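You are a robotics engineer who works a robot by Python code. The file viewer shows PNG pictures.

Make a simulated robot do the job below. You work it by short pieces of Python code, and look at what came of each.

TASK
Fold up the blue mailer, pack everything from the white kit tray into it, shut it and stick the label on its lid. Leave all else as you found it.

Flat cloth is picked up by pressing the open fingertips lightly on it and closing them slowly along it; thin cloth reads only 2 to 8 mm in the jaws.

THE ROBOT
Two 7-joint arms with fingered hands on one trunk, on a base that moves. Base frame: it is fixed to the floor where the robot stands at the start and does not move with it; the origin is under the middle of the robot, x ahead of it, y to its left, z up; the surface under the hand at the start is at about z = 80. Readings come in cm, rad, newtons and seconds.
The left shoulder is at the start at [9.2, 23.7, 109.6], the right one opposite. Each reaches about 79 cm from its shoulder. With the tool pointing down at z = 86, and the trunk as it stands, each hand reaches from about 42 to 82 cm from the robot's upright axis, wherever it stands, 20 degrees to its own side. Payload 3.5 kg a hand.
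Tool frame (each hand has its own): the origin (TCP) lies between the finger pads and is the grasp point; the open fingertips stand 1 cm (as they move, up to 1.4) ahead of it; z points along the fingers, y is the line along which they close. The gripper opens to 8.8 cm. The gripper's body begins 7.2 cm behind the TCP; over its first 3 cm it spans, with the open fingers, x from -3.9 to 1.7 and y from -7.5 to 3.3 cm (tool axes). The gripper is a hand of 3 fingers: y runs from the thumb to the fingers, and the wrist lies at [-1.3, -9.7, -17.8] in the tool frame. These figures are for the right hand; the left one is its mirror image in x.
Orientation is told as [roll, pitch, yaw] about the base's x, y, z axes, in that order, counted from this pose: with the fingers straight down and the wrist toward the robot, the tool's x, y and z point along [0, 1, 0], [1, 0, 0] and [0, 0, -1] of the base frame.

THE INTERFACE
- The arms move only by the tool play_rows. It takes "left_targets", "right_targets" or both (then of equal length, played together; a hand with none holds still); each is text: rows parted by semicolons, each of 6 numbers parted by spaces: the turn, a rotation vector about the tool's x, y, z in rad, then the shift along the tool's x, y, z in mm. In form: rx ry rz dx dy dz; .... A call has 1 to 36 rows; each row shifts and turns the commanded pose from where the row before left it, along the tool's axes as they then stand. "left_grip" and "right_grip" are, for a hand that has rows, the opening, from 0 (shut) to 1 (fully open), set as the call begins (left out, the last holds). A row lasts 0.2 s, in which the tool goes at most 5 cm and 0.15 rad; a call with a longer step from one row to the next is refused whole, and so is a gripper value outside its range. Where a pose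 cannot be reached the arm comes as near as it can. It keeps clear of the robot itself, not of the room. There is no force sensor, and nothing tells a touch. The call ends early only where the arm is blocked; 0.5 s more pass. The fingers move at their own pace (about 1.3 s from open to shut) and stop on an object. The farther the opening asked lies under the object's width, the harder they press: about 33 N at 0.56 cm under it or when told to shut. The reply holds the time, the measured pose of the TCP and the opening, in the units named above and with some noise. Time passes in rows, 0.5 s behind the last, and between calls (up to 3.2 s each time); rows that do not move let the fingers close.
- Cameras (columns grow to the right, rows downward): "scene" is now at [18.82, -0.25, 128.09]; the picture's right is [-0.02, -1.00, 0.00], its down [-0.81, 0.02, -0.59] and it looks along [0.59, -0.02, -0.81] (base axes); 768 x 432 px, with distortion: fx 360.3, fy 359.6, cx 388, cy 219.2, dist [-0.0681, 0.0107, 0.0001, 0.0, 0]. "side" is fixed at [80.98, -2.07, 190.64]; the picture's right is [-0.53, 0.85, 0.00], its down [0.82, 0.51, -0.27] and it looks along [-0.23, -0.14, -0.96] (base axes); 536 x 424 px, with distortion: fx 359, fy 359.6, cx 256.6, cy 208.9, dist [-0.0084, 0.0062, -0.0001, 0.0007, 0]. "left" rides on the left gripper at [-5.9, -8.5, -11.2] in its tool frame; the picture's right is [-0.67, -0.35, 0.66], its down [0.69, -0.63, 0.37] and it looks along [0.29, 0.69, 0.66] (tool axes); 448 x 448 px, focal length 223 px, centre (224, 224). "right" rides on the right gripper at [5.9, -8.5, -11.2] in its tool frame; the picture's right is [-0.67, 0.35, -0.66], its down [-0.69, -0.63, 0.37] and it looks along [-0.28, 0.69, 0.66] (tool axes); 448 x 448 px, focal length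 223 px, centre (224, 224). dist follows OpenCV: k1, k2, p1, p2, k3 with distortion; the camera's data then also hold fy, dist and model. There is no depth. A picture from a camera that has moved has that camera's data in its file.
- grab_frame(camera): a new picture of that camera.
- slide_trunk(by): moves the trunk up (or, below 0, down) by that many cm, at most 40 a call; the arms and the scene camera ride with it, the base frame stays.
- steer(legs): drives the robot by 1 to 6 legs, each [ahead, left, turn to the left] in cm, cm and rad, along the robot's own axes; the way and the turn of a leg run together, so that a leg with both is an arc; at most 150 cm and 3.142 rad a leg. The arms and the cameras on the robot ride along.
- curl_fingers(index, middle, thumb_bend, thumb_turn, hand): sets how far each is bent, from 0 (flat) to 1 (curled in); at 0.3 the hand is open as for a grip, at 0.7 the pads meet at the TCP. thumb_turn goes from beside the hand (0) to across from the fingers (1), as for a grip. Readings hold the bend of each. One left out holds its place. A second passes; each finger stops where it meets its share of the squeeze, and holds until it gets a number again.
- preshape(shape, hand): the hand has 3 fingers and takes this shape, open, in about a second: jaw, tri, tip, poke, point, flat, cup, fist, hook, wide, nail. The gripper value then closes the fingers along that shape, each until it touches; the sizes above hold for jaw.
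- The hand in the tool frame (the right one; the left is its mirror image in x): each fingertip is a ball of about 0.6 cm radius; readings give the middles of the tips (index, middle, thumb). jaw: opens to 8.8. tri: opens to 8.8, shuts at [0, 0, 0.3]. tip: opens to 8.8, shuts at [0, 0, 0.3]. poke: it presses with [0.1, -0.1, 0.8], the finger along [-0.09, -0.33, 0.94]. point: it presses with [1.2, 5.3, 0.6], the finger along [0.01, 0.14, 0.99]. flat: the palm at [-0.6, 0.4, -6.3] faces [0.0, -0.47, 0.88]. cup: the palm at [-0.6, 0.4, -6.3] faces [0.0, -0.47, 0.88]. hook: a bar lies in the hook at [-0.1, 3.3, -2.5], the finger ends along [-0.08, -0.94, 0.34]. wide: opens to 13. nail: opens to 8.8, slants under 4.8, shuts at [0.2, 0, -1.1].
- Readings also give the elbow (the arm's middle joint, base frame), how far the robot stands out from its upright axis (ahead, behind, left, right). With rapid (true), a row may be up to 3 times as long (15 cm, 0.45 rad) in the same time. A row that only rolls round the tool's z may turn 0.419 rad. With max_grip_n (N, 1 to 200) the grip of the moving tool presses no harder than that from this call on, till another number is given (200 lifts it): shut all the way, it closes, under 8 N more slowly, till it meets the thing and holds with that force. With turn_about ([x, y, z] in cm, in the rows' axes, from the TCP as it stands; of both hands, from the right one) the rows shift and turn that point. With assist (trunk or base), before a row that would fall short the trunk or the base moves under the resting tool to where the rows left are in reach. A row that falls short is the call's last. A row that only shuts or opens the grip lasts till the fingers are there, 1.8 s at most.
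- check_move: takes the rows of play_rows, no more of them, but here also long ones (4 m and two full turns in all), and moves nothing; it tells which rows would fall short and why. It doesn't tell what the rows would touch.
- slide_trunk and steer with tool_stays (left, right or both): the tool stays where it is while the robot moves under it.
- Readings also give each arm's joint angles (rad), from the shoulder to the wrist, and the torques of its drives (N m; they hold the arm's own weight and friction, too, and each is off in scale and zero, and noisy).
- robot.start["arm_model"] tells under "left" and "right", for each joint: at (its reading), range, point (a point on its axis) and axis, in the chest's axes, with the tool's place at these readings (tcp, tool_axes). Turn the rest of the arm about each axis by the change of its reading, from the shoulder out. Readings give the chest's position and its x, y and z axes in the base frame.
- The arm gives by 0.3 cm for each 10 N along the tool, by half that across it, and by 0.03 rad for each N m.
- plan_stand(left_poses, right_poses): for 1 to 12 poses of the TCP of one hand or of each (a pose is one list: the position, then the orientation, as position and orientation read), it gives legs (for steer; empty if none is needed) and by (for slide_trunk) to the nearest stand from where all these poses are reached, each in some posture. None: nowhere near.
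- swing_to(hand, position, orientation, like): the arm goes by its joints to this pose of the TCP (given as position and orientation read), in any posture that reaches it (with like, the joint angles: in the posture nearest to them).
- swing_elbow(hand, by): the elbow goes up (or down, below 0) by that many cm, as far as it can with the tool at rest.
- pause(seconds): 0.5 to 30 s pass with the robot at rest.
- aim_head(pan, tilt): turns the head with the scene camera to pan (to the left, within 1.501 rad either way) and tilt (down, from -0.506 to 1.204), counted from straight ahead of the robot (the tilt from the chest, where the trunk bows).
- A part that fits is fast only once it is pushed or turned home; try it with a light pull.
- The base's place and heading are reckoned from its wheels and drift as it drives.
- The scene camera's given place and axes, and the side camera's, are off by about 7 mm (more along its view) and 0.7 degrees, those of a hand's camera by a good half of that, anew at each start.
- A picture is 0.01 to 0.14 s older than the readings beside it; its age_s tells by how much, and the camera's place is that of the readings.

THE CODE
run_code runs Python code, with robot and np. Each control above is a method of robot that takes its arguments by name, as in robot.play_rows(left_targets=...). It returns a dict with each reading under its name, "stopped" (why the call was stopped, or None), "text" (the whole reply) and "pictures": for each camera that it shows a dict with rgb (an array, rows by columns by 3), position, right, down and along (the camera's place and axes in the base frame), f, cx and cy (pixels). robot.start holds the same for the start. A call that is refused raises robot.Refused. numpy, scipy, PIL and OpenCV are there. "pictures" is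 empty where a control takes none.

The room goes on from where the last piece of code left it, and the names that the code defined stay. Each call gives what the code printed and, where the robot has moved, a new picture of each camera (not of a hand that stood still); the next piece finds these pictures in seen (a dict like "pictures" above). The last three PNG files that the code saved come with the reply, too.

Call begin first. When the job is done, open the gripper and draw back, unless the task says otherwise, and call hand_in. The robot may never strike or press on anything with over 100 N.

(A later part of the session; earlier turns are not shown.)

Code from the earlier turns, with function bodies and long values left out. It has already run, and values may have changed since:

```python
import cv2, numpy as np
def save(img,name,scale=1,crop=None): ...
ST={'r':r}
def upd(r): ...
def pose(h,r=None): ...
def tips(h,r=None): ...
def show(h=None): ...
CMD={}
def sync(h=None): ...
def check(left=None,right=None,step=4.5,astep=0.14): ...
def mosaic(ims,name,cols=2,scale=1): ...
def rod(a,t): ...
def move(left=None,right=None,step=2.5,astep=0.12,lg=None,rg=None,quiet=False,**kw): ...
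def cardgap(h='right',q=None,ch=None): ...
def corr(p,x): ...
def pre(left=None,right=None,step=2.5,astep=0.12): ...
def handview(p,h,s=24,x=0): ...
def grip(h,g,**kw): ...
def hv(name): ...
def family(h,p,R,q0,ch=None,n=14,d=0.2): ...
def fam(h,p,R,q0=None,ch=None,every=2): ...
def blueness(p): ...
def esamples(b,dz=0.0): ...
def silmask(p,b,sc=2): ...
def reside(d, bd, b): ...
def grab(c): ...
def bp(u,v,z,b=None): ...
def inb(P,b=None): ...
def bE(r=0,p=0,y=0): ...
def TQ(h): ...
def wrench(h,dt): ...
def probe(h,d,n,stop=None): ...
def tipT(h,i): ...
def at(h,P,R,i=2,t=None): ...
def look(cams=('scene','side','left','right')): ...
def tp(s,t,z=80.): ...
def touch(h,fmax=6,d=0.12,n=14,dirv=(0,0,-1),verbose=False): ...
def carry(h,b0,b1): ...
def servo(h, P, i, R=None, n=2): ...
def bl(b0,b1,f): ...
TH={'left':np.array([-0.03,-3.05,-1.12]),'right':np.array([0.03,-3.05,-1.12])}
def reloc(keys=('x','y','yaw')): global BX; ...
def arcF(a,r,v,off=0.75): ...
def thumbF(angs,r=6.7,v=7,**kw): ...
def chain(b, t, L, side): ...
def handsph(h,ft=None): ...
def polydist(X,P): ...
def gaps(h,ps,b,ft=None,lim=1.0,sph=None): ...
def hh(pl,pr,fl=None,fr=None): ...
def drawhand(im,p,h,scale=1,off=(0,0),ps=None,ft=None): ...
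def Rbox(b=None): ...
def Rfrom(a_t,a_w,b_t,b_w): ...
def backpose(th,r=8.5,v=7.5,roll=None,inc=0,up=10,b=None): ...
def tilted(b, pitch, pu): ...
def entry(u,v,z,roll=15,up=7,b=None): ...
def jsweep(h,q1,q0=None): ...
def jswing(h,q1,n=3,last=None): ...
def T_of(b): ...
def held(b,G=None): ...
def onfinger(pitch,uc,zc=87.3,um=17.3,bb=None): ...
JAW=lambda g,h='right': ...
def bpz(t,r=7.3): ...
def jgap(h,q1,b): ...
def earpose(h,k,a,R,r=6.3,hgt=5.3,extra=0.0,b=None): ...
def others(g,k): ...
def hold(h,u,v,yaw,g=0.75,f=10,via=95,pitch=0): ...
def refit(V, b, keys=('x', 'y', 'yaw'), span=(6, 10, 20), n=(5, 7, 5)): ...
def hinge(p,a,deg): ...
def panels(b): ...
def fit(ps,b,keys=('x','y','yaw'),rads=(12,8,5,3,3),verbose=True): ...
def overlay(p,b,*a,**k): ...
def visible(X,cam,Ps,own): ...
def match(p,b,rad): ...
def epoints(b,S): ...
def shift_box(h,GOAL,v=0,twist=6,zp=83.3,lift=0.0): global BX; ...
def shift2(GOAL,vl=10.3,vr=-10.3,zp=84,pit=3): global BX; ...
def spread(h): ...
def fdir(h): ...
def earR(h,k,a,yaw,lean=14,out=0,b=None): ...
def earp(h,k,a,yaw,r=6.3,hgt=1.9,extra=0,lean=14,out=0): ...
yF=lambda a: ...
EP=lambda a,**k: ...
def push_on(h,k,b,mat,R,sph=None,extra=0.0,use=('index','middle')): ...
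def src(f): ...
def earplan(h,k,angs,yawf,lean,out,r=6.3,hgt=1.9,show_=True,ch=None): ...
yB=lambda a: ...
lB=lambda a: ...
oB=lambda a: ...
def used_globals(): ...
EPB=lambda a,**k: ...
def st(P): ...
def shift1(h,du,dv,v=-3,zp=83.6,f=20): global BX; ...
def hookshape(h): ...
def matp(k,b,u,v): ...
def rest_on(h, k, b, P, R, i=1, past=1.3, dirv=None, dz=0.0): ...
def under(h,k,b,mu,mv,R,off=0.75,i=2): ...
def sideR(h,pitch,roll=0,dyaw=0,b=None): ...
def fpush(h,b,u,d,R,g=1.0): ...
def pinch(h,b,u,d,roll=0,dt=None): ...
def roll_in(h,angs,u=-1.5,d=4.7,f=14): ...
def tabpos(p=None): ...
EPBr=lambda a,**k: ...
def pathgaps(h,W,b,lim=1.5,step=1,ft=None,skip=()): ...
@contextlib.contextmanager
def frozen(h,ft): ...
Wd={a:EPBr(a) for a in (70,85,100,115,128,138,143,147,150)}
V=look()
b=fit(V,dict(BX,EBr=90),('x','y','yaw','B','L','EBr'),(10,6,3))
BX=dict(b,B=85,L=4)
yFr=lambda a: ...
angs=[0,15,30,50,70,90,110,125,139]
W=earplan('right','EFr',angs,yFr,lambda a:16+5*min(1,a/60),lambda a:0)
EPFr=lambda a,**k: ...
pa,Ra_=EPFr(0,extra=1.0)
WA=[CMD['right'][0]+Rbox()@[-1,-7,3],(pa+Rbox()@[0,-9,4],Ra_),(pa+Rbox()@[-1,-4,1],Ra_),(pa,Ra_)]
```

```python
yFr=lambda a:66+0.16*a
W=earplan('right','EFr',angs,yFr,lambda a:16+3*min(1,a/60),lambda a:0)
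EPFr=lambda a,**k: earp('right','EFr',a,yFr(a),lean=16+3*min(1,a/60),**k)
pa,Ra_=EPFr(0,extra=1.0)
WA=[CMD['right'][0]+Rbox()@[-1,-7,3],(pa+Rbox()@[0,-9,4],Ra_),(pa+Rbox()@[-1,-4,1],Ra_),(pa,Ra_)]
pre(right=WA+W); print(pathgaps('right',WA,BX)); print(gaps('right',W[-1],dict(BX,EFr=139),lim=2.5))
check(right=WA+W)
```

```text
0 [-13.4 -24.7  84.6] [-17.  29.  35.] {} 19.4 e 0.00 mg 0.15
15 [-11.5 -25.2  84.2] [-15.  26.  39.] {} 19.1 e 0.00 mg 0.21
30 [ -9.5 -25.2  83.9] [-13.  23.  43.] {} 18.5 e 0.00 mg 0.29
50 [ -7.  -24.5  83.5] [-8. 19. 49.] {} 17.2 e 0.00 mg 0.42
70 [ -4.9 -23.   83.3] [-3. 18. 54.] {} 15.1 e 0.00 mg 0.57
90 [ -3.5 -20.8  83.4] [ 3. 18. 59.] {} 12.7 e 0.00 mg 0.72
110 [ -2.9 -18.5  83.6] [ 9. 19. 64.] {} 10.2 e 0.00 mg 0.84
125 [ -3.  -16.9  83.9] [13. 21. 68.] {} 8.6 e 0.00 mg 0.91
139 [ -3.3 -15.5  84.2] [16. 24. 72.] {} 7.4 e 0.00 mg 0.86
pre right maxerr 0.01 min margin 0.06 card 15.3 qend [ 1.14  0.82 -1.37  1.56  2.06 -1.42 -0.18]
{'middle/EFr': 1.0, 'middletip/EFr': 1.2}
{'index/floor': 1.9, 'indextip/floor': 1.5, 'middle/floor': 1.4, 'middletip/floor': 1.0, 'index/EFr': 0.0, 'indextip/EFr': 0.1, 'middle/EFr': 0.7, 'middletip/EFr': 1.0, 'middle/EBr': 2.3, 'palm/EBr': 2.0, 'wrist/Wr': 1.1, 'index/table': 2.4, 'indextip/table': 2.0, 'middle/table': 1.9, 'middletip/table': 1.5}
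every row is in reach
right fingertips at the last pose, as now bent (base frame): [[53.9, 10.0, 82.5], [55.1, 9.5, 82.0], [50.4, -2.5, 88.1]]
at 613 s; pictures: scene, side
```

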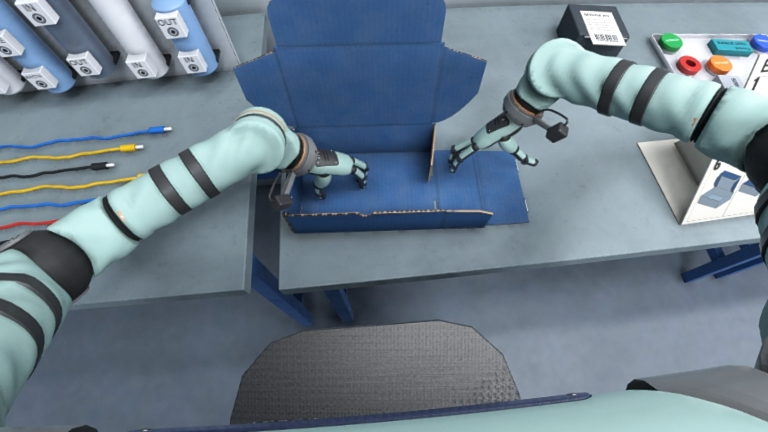

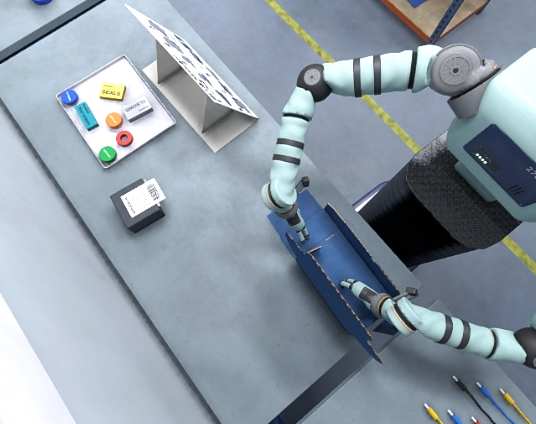

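```python
move(right=WA,step=2,quiet=True)
Wd={a:EPFr(a) for a in (0,10,20,30,45,60,70,85,100,115,128,134,139)}
move(right=[Wd[a] for a in (0,10,20,30,45,60,70,85)],step=1.2,astep=0.08,quiet=True)
V=look(); b=fit(V,dict(BX,EFr=85),('x','y','yaw','F','EFr'),(10,6,3)); print(ST['r']['right_fingertips'])
mosaic([overlay(V[2],b,1.5),overlay(V[3],b,1.5)],'a.png')
```

```text
{'x': 61.09, 'y': 16.37, 'yaw': -22.59, 'F': 88.48, 'z': 80.3, 'B': 85.0, 'Sl': 90.0, 'L': 4.0, 'EFl': 90.0, 'EFr': 82.1, 'EBl': 90.0, 'EBr': 97.6, 'Il': 180.0} n [174, 237, 33, 91] med 0.55
[[0.44, 6.99, -1.19], [-0.84, 7.11, -1.07], [0.05, -7.12, -1.26]]
at 620 s; pictures: scene, right, side, a.png
```

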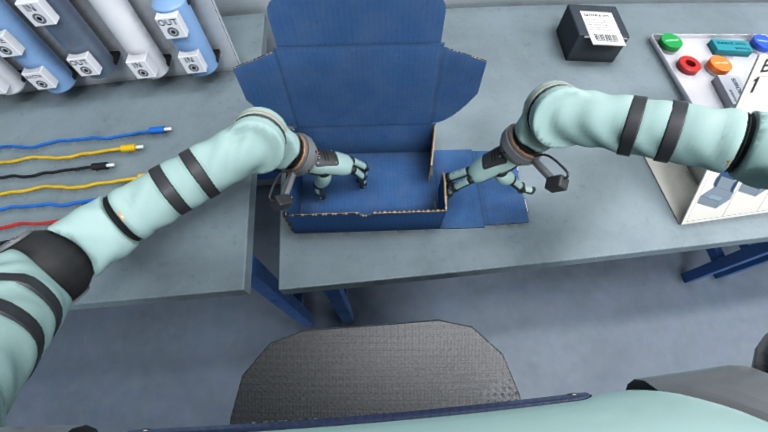

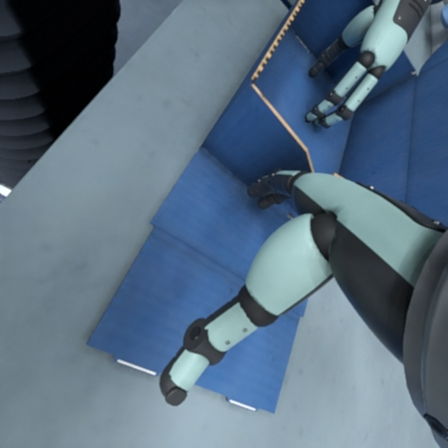

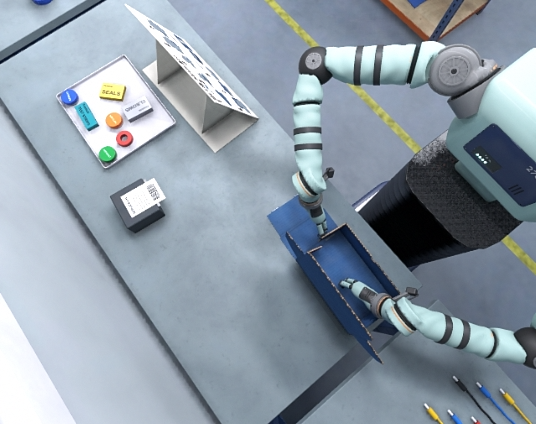

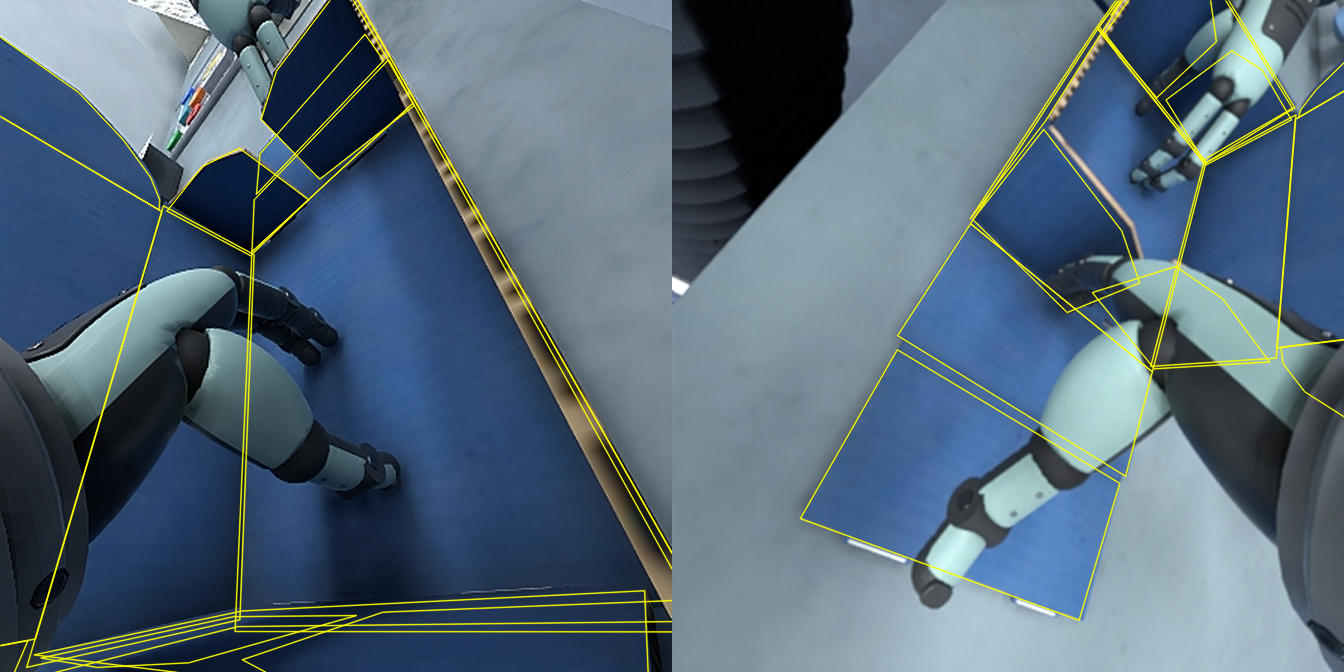

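```python
Wd[142]=EPFr(142)
move(right=[Wd[a] for a in (100,115,128,134,139,142)],step=1.2,astep=0.08,quiet=True)
V=look(); b=fit(V,dict(BX,EFr=136),('x','y','yaw','F','EFr'),(10,6,3))
move(right=[Wd[a] for a in (128,115,100,85,70)],step=1.2,astep=0.08,quiet=True)
V=look(); b=fit(V,dict(BX,EFr=90),('x','y','yaw','F','EFr','EBr','B','L'),(10,6,3))
mosaic([overlay(V[2],b,1.5),overlay(V[3],b,1.5)],'h.png')
```

```text
{'x': 61.04, 'y': 16.32, 'yaw': -22.59, 'F': 88.85, 'z': 80.3, 'B': 85.0, 'Sl': 90.0, 'L': 4.0, 'EFl': 90.0, 'EFr': 140.72, 'EBl': 90.0, 'EBr': 97.6, 'Il': 180.0} n [162, 225, 31, 62] med 0.58
{'x': 61.06, 'y': 16.44, 'yaw': -22.93, 'F': 87.97, 'z': 80.3, 'B': 83.54, 'Sl': 90.0, 'L': 5.72, 'EFl': 90.0, 'EFr': 91.44, 'EBl': 90.0, 'EBr': 97.4, 'Il': 180.0} n [181, 240, 31, 87] med 0.5
at 625 s; pictures: scene, right, side, h.png
```

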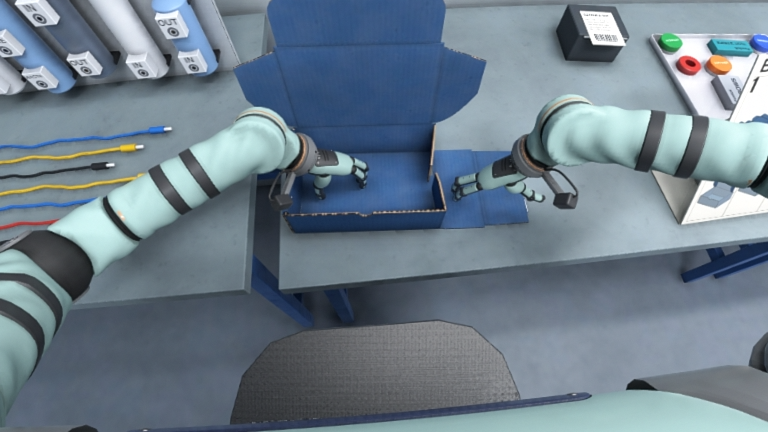

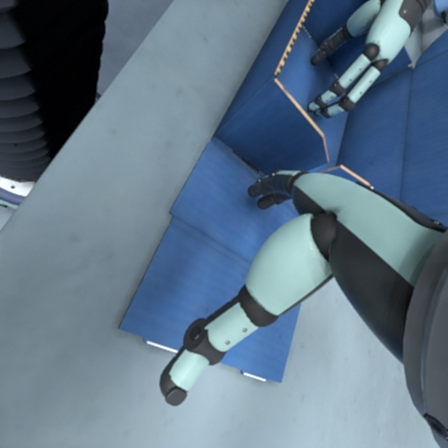

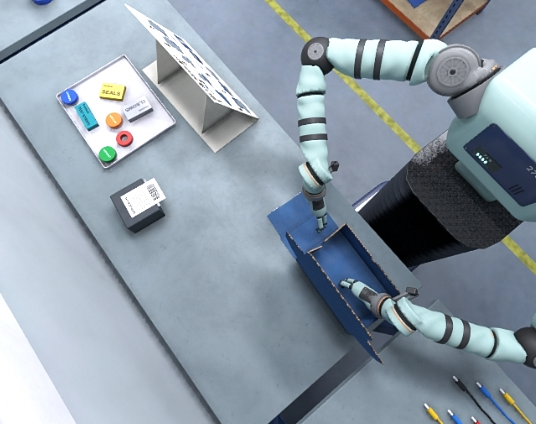

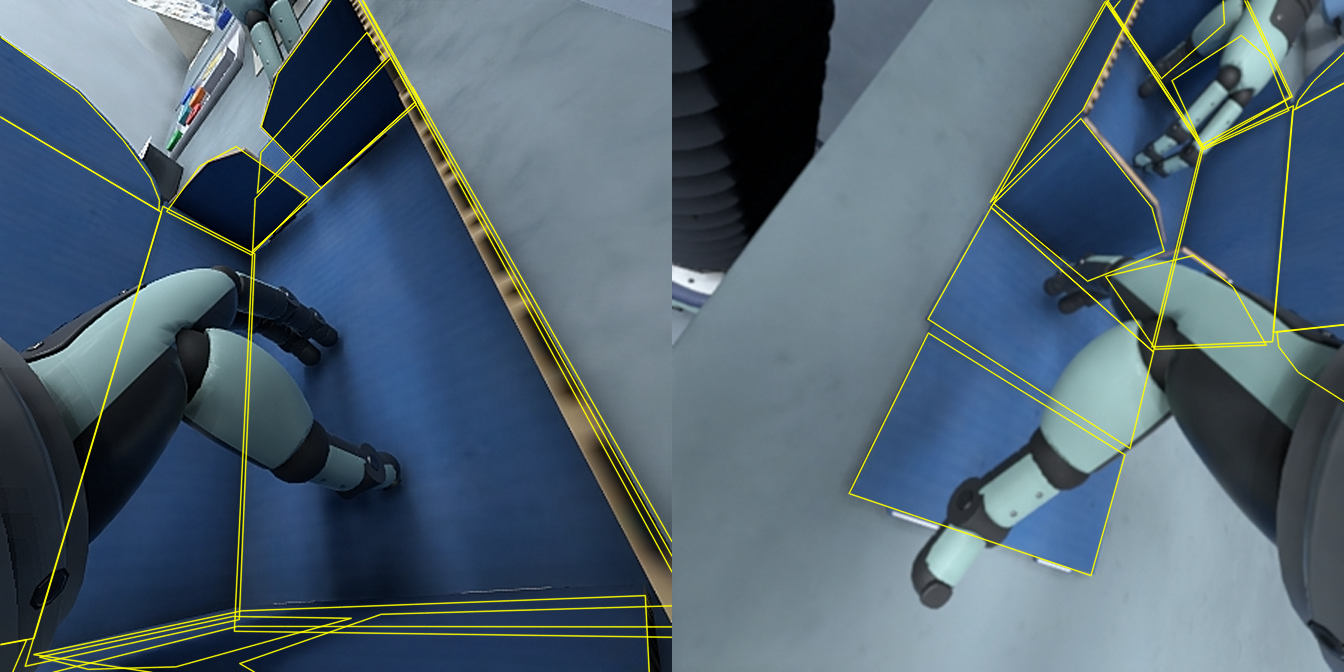

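```python
BX=dict(b,B=85,L=4.2)
Rk=bE(0,-16,0)
WL=[CMD['left'][0]+[0,0,12],(bp(-8.5,4,93),bE(0,2,0))]
WR=[CMD['right'][0]+Rbox()@[-1,-5,7],at('right',bp(-10,-26.8,88),Rk,t=TH['right'])]
pre(left=WL,right=WR); print(pathgaps('left',WL,BX,skip=('floor','table')),pathgaps('right',WR,BX))
check(left=WL,right=WR)
```

```text
pre left maxerr 0.00 min margin 0.27 card 56.5 qend [ 0.79  0.49 -1.01  2.25  1.24 -2.42  2.25]
pre right maxerr 0.00 min margin 0.11 card 20.5 qend [ 0.14  1.2  -0.77  2.4   0.26 -1.34  1.8 ]
{} {}
every row is in reach
left fingertips at the last pose, as now bent (base frame): [[58.1, 21.5, 92.6], [58.6, 22.8, 92.6], [51.4, 24.8, 92.8]]
right fingertips at the last pose, as now bent (base frame): [[50.5, -7.8, 90.8], [50.0, -9.1, 90.7], [37.7, -2.9, 87.0]]
at 625 s; pictures: scene, side
```

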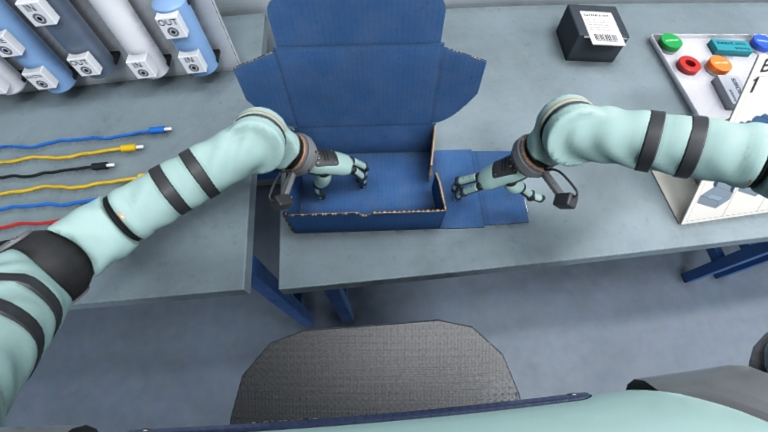

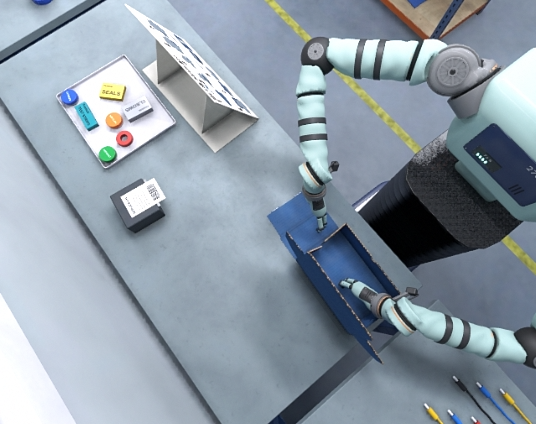

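```python
move(left=WL[:1],right=WR[:1],quiet=True)
upd(robot.slide_trunk(by=5,tool_stays='both')); sync()
pre(left=WL[1:],right=WR[1:])
move(left=WL[1:],right=WR[1:],lg=0.4)
hookshape('right'); upd(robot.curl_fingers(index=0.1,middle=0.1,hand='right')); upd(robot.pause(seconds=1)); print(ST['r']['right_fingertips'])
V=look(); b=fit(V,BX,('x','y','yaw','F','EFr','EBr','B','L'),(8,5,3)); print(cardgap())
```

```text
pre left maxerr 0.00 min margin 0.39 card 56.5 qend [ 0.48  0.34 -0.9   2.12  0.82 -2.2   1.81]
pre right maxerr 0.00 min margin 0.29 card 21.7 qend [-0.05  0.98 -0.65  2.22  0.12 -1.16  1.55]
left at [54.85 23.38 93.03] err [ 0.06 -0.06  0.03] rot err [-0.1 -0.1  0.2] w 3.5 elb [45.85, 55.06, 100.32] mg 0.39
right at [44.4  -5.53 87.93] err [0.01 0.11 0.17] rot err [ 0.1 -0.4  0. ] w 12.92 elb [5.16, -13.22, 107.3] mg 0.29
[[0.93, 7.8, -1.68], [-0.82, 5.49, -0.51], [-0.04, -3.03, -1.11]] [0.04, 0.27, 0.38, 1.0]
[[0.79, 7.25, -1.16], [-0.85, 7.79, -0.71], [-0.04, -3.03, -1.11]]
{'x': 61.02, 'y': 16.41, 'yaw': -22.58, 'F': 89.01, 'z': 80.3, 'B': 83.48, 'Sl': 90.0, 'L': 5.64, 'EFl': 90.0, 'EFr': 92.24, 'EBl': 90.0, 'EBr': 98.75, 'Il': 180.0} n [172, 260, 108, 65] med 0.57
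28.63650446830099
at 638 s; pictures: scene, right, left, side
```

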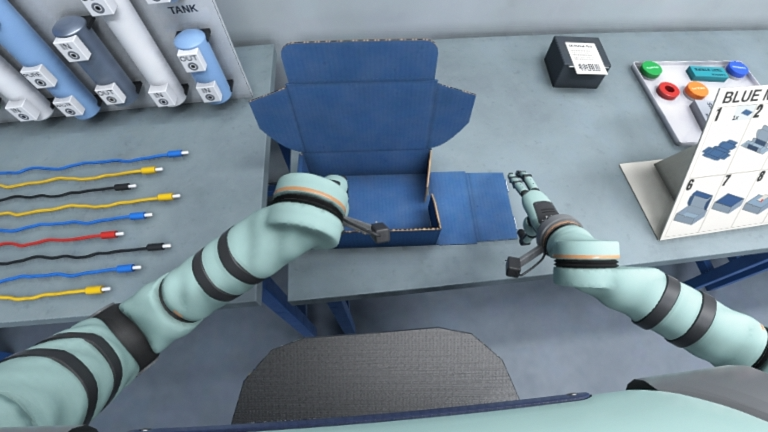

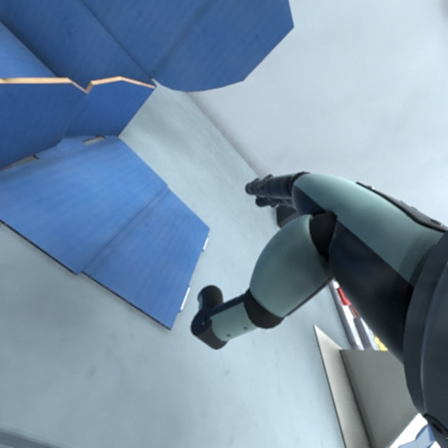

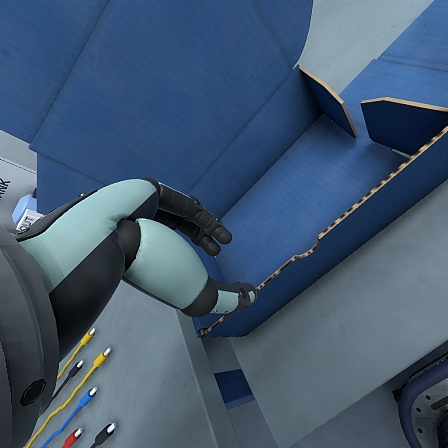

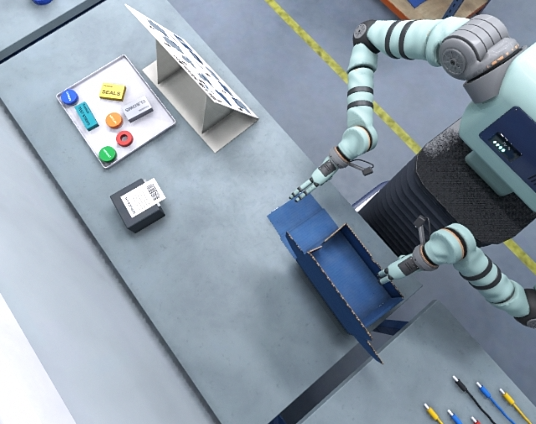

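```python
BX=dict(b)
move(left=[(bp(-8.5,4,84.5),bE(0,1,0))],right=[at('right',bp(-10,-26.8,81.5),Rk)],quiet=True)
grip('left',0.0,max_grip_n=25); print(ST['r']['left_gripper_width'])
HL0=CMD['left']
def about(ps,P,ax,deg):
    R=rod(np.array(ax,float),np.radians(deg)); return (P+R@(ps[0]-P),R@ps[1])
tl=lambda a: about(HL0,bp(8.6,0,80),Rbox()[:,1],a)
print(inb(tl(11)[0]))
move(left=[tl(4),tl(8),tl(11)],step=0.6,astep=0.04)
V=look(); b=fit(V,dict(tilted(BX,11,8.45),z=80.3+8.45*np.sin(np.radians(11))),('x','y','z','yaw','pitch','roll','Sr'),(12,8,5,3))
print(inb(matp('Ir',b,-7.8,-26.8)),inb(tips('right')[2]))
save(overlay(V[3],b,2),'h.png')
```

```text
0.0
[-7.33  4.   87.68]
left at [55.65 23.05 87.76] err [-0.14  0.14  0.08] rot err [ 0.2 -0.1 -0.1] w 0.0 elb [47.52, 54.35, 101.36] mg 0.61
{'x': 61.16, 'y': 16.51, 'yaw': -21.67, 'F': 89.01, 'pitch': 11.72, 'z': 82.14, 'roll': 0.04, 'B': 83.48, 'Sl': 90.0, 'Sr': 0.49, 'L': 5.64, 'EFl': 90.0, 'EFr': 92.24, 'EBl': 90.0, 'EBr': 98.75, 'Il': 180.0} n [171, 174, 69, 49] med 0.61
[ -7.11 -26.77  83.82] [ -9.95 -26.88  81.64]
at 644 s; pictures: scene, right, left, side, h.png
```

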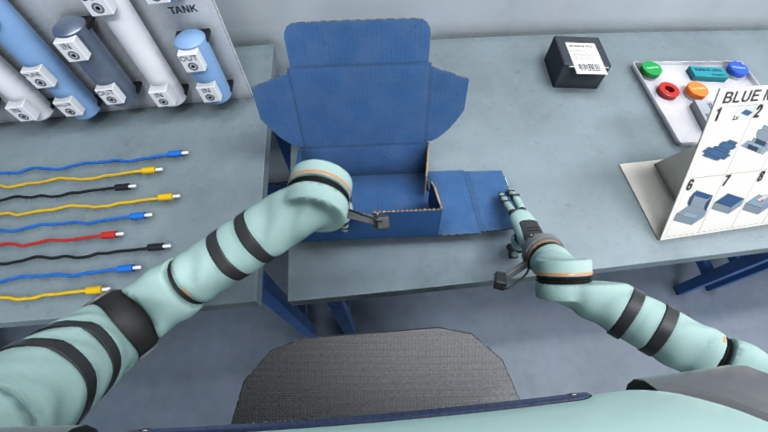

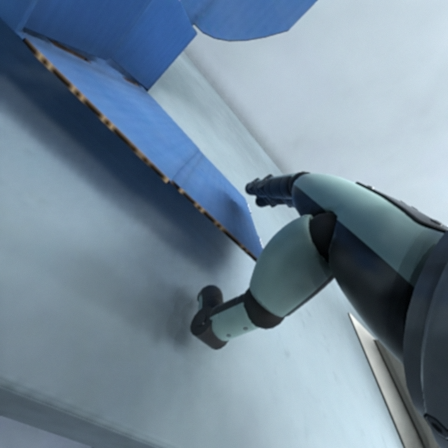

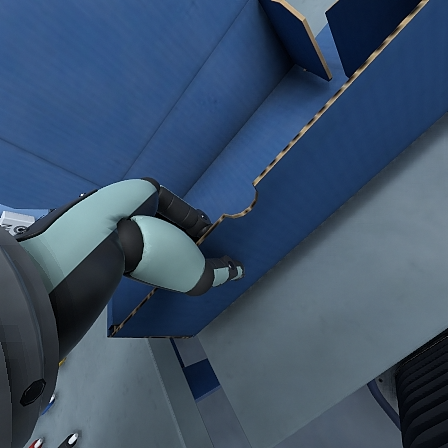

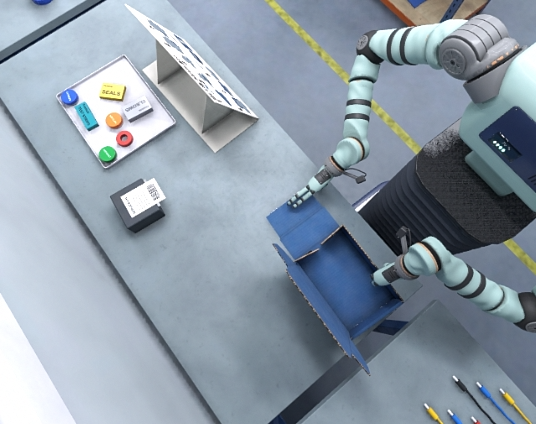

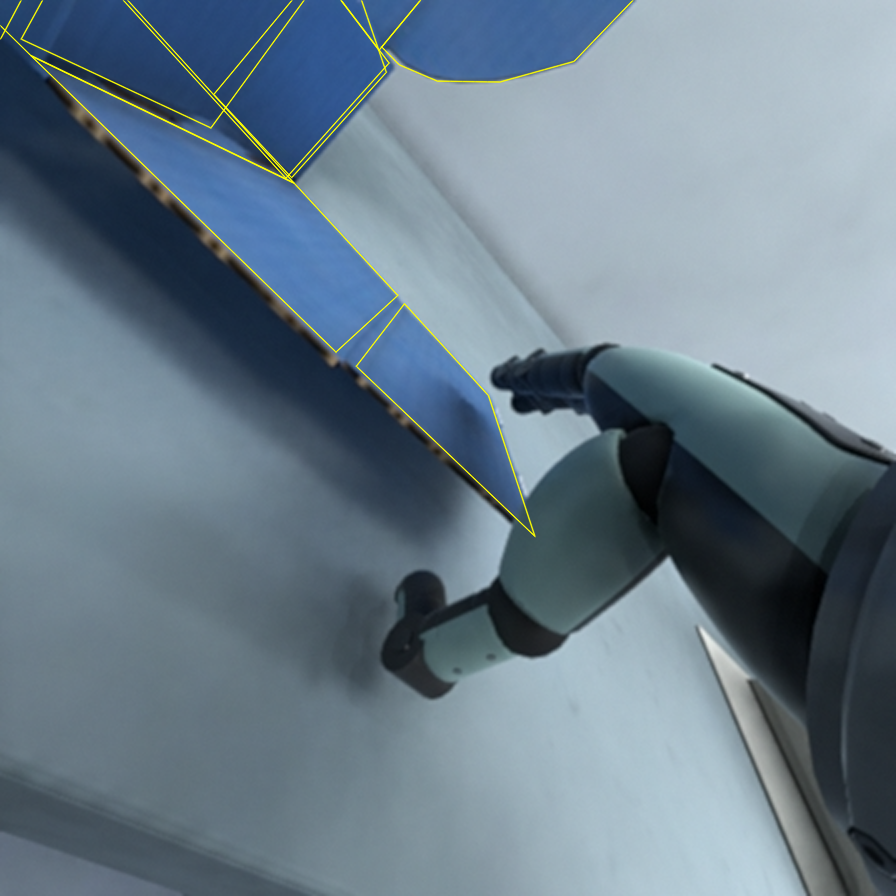

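```python
move(right=[at('right',bp(-6.5,-26.8,82.0),Rk)],step=0.8,quiet=True)
save(grab('right'),'a.png',1.5)
wr=under('right','Ir',dict(BX,Sr=12,Ir=12),-6.55,-26.8,Rk); print(inb(wr[0]+Rk@tipT('right',2)))
move(left=[tl(6),tl(0)],right=[None,wr],step=0.5,astep=0.04,quiet=True)
t0=TQ('left'); move(left=[CMD['left'][0]-[0,0,0.35]],quiet=True); print(wrench('left',TQ('left')-t0))
V=look(); b=fit(V,dict(BX,Sr=12,Ir=12),('x','y','yaw','Sr','Ir'),(12,8,5,3))
print(inb(matp('Ir',b,-7.8,-26.8)),inb(tips('right')[2]))
save(overlay(V[3],b,2),'h.png')
```

```text
[ -6.55 -26.44  83.6 ]
[-0.18  1.43  3.73]
{'x': 61.25, 'y': 16.6, 'yaw': -20.69, 'F': 89.01, 'z': 80.3, 'B': 83.48, 'Sl': 90.0, 'Sr': 14.79, 'L': 5.64, 'EFl': 90.0, 'EFr': 92.24, 'EBl': 90.0, 'EBr': 98.75, 'Il': 180.0, 'Ir': 8.93} n [153, 258, 68, 53] med 0.57
[ -6.8  -26.03  84.65] [ -6.61 -26.26  83.58]
at 648 s; pictures: scene, right, left, side, a.png, h.png
```

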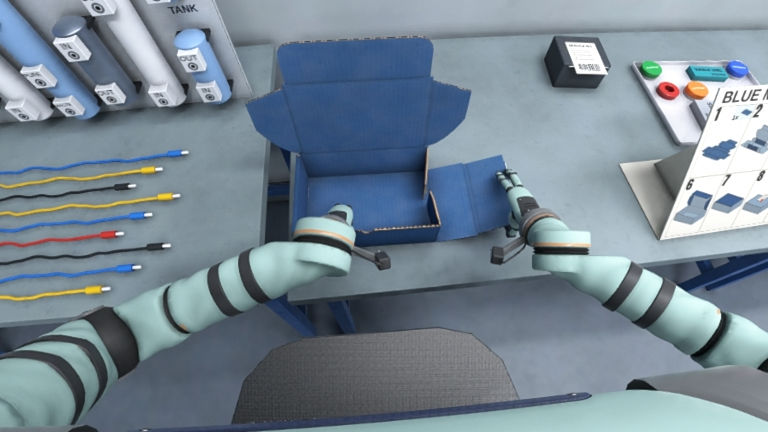

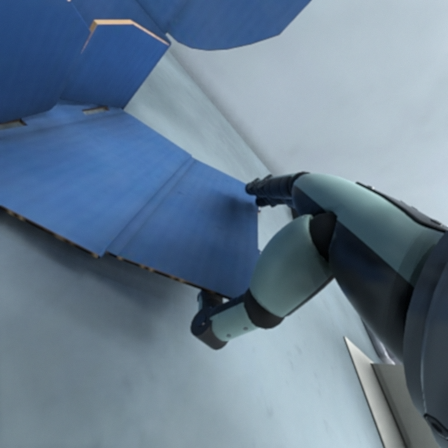

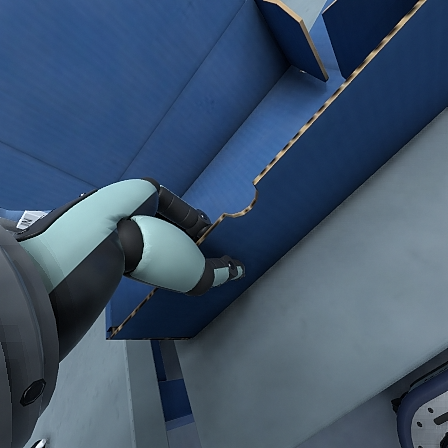

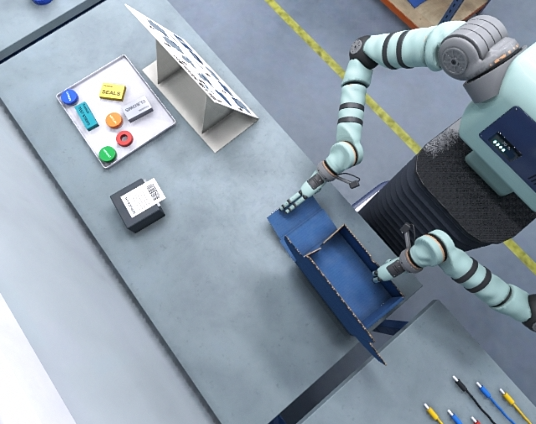

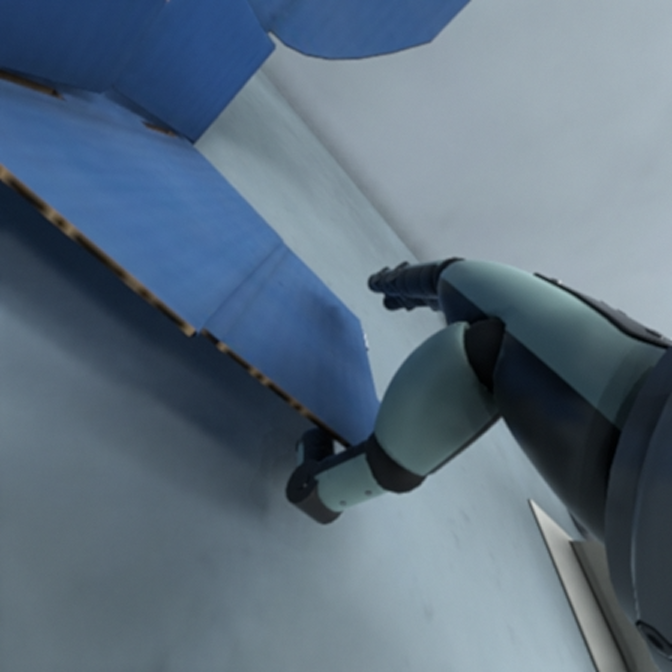

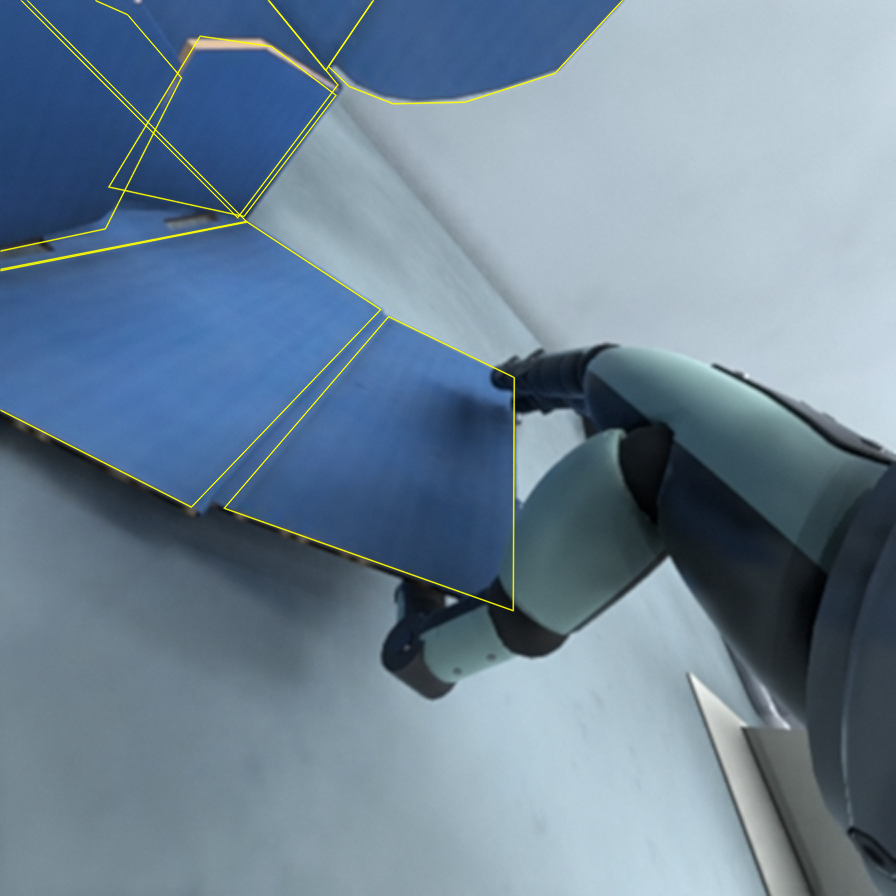

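```python
BX=dict(b)
touch('left',12,d=0.15,n=8)
Rk=bE(0,-18,0)
wr=under('right','Ir',BX,-6.6,-26.8,Rk,off=0.85); print(inb(wr[0]+Rk@tipT('right',2)),inb(tips('right')[2]))
move(right=[wr],step=0.4,quiet=True)
V=look(); b=fit(V,BX,('x','y','yaw','Sr','Ir'),(8,5,3))
print(inb(matp('Ir',b,-7.8,-26.8)),inb(tips('right')[2]))
save(overlay(V[3],b,2),'h.png')
```

```text
left touch: cmd [54.71 23.36 83.4 ] tipz [84.05 84.1  84.1 ] F [ 4.6  1.  13.6] steps 5
[ -6.6  -26.4   83.87] [ -7.69 -26.23  83.7 ]
{'x': 61.29, 'y': 16.58, 'yaw': -20.76, 'F': 89.01, 'z': 80.3, 'B': 83.48, 'Sl': 90.0, 'Sr': 14.73, 'L': 5.64, 'EFl': 90.0, 'EFr': 92.24, 'EBl': 90.0, 'EBr': 98.75, 'Il': 180.0, 'Ir': 12.98} n [156, 260, 63, 52] med 0.6
[ -7.79 -25.89  84.99] [ -6.81 -26.23  84.  ]
at 651 s; pictures: scene, right, side, h.png
```

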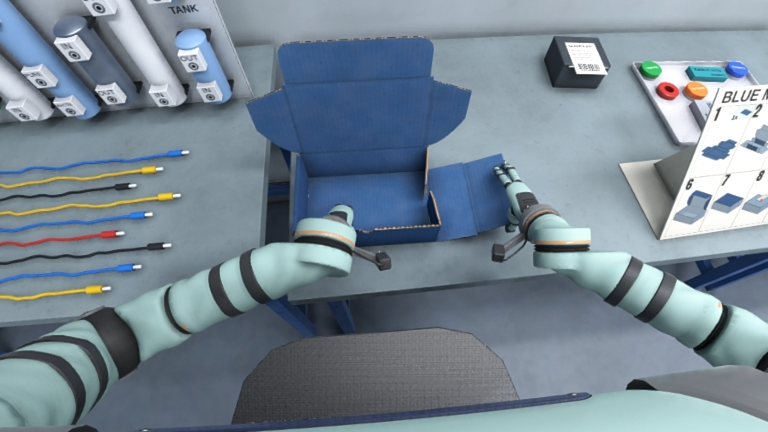

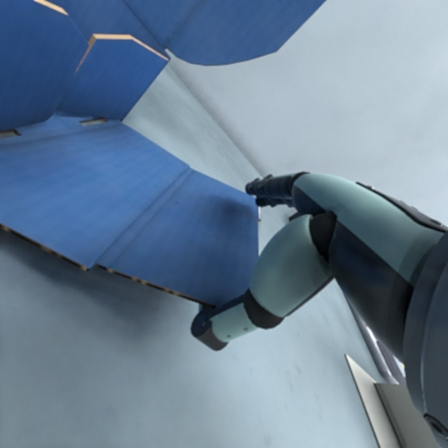

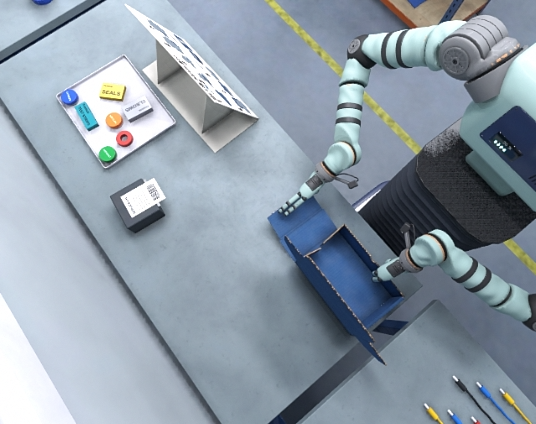

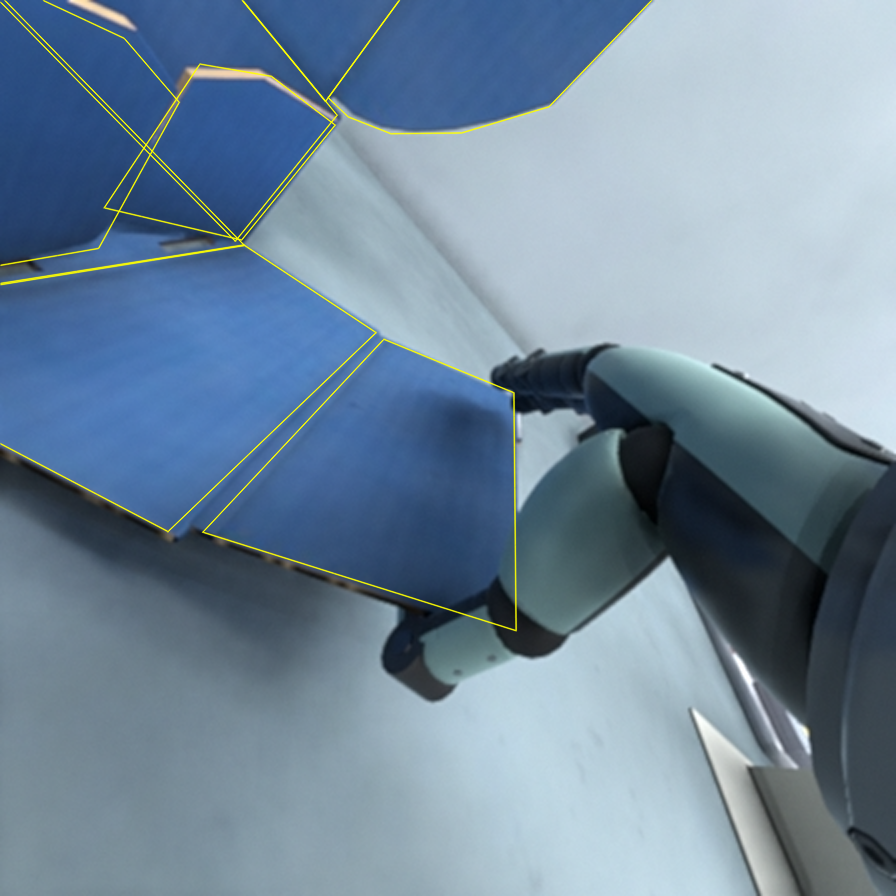

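```python
BX=dict(b)
upd(robot.curl_fingers(index=0.02,middle=0.0,hand='right')); print(ST['r']['right_fingertips'])
ST_=[(22,15,0,-6.6),(32,16,0,-6.6),(43,16,-4,-6.6),(55,17,-14,-6.4),(64,17,-28,-6),(73,17,-42,-5),(82,17,-55,-4),(89,18,-65,-3),(90,30,-70,-3),(90,42,-74,-3),(90,54,-78,-3),(90,66,-80,-3)]
WR=[]
for s_,i_,y_,u_ in ST_:
    bb=dict(BX,Sr=s_,Ir=i_); w=under('right','Ir',bb,u_,-26.8,bE(0,-19,-y_)); WR.append(w); print(s_,i_,inb(w[0]),gaps('right',w,bb,lim=1.0),hh(pose('left'),w))
pre(right=WR)
move(right=WR[:3],step=0.8,astep=0.07)
V=look(); b=fit(V,dict(BX,Sr=45,Ir=16),('x','y','yaw','Sr','Ir'),(12,8,5,3)); save(overlay(V[3],b,2),'h.png')
```

```text
[[0.85, 7.67, -1.57], [-0.89, 8.93, -1.63], [-0.04, -3.03, -1.11]]
22 15 [ -3.37 -25.49  86.08] {'thumb/Ir': -0.4, 'thumbtip/Ir': 0.1} (13.5, 'cam', 'cam')
32 16 [ -3.37 -24.22  88.25] {'thumb/Ir': -0.4, 'thumbtip/Ir': 0.0} (12.1, 'cam', 'cam')
43 16 [ -3.38 -22.26  90.25] {'thumb/Ir': -0.2, 'thumbtip/Ir': 0.1} (11.2, 'cam', 'cam')
55 17 [ -3.28 -19.33  92.05] {'thumb/Ir': 0.1, 'thumbtip/Ir': 0.1} (10.9, 'cam', 'cam')
64 17 [ -3.17 -16.66  93.03] {'thumb/Ir': 0.2, 'thumbtip/Ir': 0.0} (11.9, 'cam', 'cam')
73 17 [ -2.63 -13.96  93.69] {'thumb/Ir': 0.4, 'thumbtip/Ir': 0.1} (12.8, 'cam', 'cam')
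82 17 [ -2.18 -11.34  94.01] {'thumb/Ir': 0.5, 'thumbtip/Ir': 0.0} (11.5, 'index', 'indextip')
89 18 [-1.67 -9.28 94.02] {'thumb/Ir': 0.6, 'thumbtip/Ir': 0.0} (9.7, 'index', 'indextip')
90 30 [-1.93 -7.8  93.68] {'thumb/Ir': 0.6, 'thumbtip/Ir': 0.0} (8.1, 'index', 'indextip')
90 42 [-2.15 -6.68 93.14] {'thumb/Ir': 0.6, 'thumbtip/Ir': 0.1} (6.9, 'index', 'indextip')
90 54 [-2.37 -5.72 92.39] {'thumb/Ir': 0.5, 'thumbtip/Ir': 0.1} (5.6, 'index', 'indextip')
90 66 [-2.48 -4.95 91.48] {'thumb/Ir': 0.4, 'thumbtip/Ir': 0.1} (4.5, 'index', 'indextip')
pre right maxerr 0.01 min margin 0.31 card 23.6 qend [ 1.48  0.81 -2.09  1.7   0.82  0.32  0.38]
right at [50.16 -2.85 90.39] err [-0.07  0.19  0.14] rot err [-0.1 -0.2  0.1] w 9.47 elb [10.16, -13.53, 105.95] mg 0.33
{'x': 61.29, 'y': 16.58, 'yaw': -20.64, 'F': 89.01, 'z': 80.3, 'B': 83.48, 'Sl': 90.0, 'Sr': 44.95, 'L': 5.64, 'EFl': 90.0, 'EFr': 92.24, 'EBl': 90.0, 'EBr': 98.75, 'Il': 180.0, 'Ir': 12.25} n [160, 262, 61, 65] med 0.54
at 654 s; pictures: scene, right, side, h.png
```

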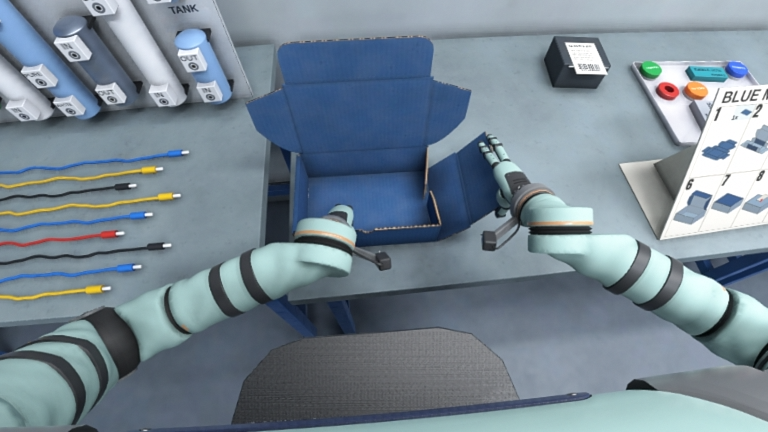

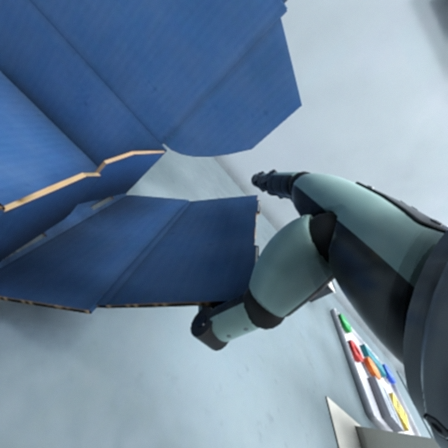

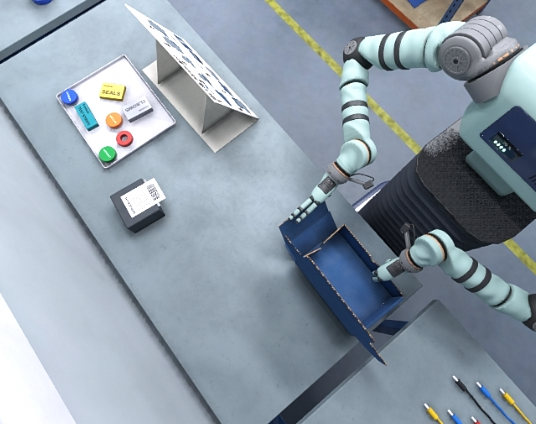

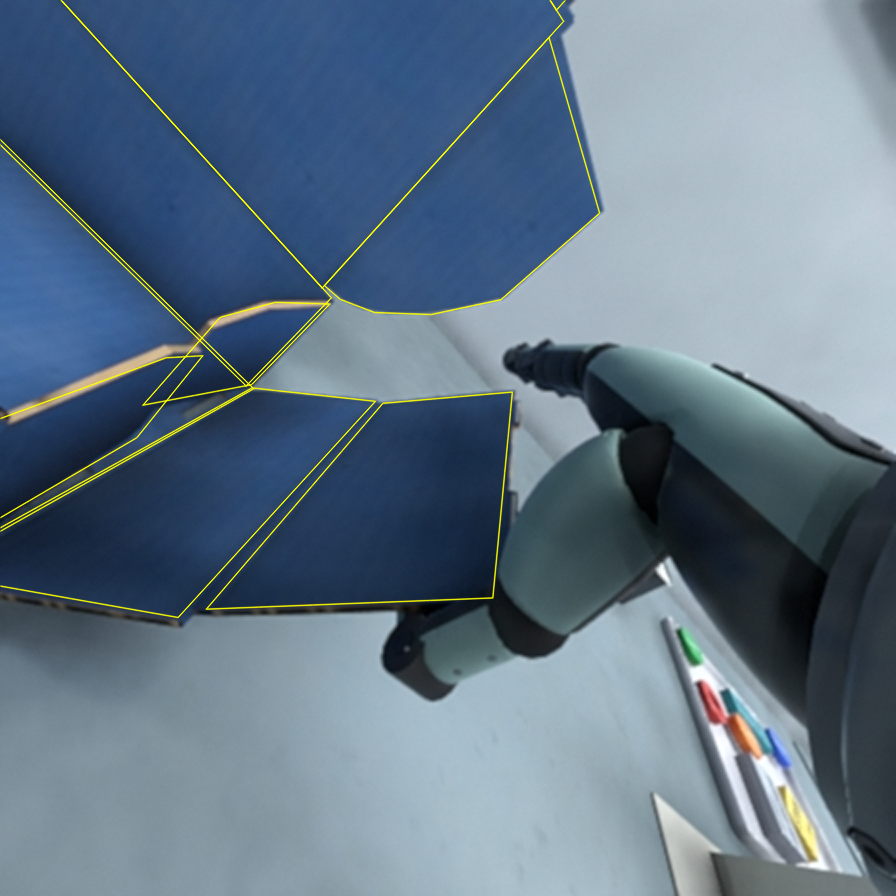

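```python
check(right=WR[3:])
move(right=WR[3:8],step=0.9,astep=0.07)
show('right'); print(cardgap())
V=look(); b=fit(V,dict(BX,Sr=89,Ir=18),('x','y','yaw','Sr','Ir'),(12,8,5,3)); mosaic([overlay(V[2],b,1.5),overlay(V[3],b,1.5)],'h.png')
```

```text
every row is in reach
right fingertips at the last pose, as now bent (base frame): [[59.9, 19.3, 95.8], [62.0, 19.3, 96.2], [55.5, 10.1, 91.7]]
right at [56.39  8.65 94.22] err [-0.04  0.15  0.2 ] rot err [-0.1 -0.2 -0.1] w 9.59 elb [27.76, -18.47, 122.52] mg 0.60
right pos [56.39  8.65 94.22] rpy [ -0.2 -19.1  44.2] w 9.59 fingers [0.03, 0.0, 0.38, 1.0] 
   q [1.14, 1.079, -1.609, 1.915, 0.901, -0.112, 0.417] elb [27.76, -18.47, 122.52] 
   tips [[60.7, 14.09, 98.63], [62.7, 13.43, 98.73], [54.1, 6.37, 94.28]]
t 658.5 base [19.26, 32.38, -0.357] chest [17.86, 32.86, 126.12]
23.7804040157666
{'x': 61.24, 'y': 16.53, 'yaw': -20.15, 'F': 89.01, 'z': 80.3, 'B': 83.48, 'Sl': 90.0, 'Sr': 95.79, 'L': 5.64, 'EFl': 90.0, 'EFr': 92.24, 'EBl': 90.0, 'EBr': 98.75, 'Il': 180.0, 'Ir': 5.63} n [175, 243, 66, 151] med 0.83
at 658 s; pictures: scene, right, side, h.png
```

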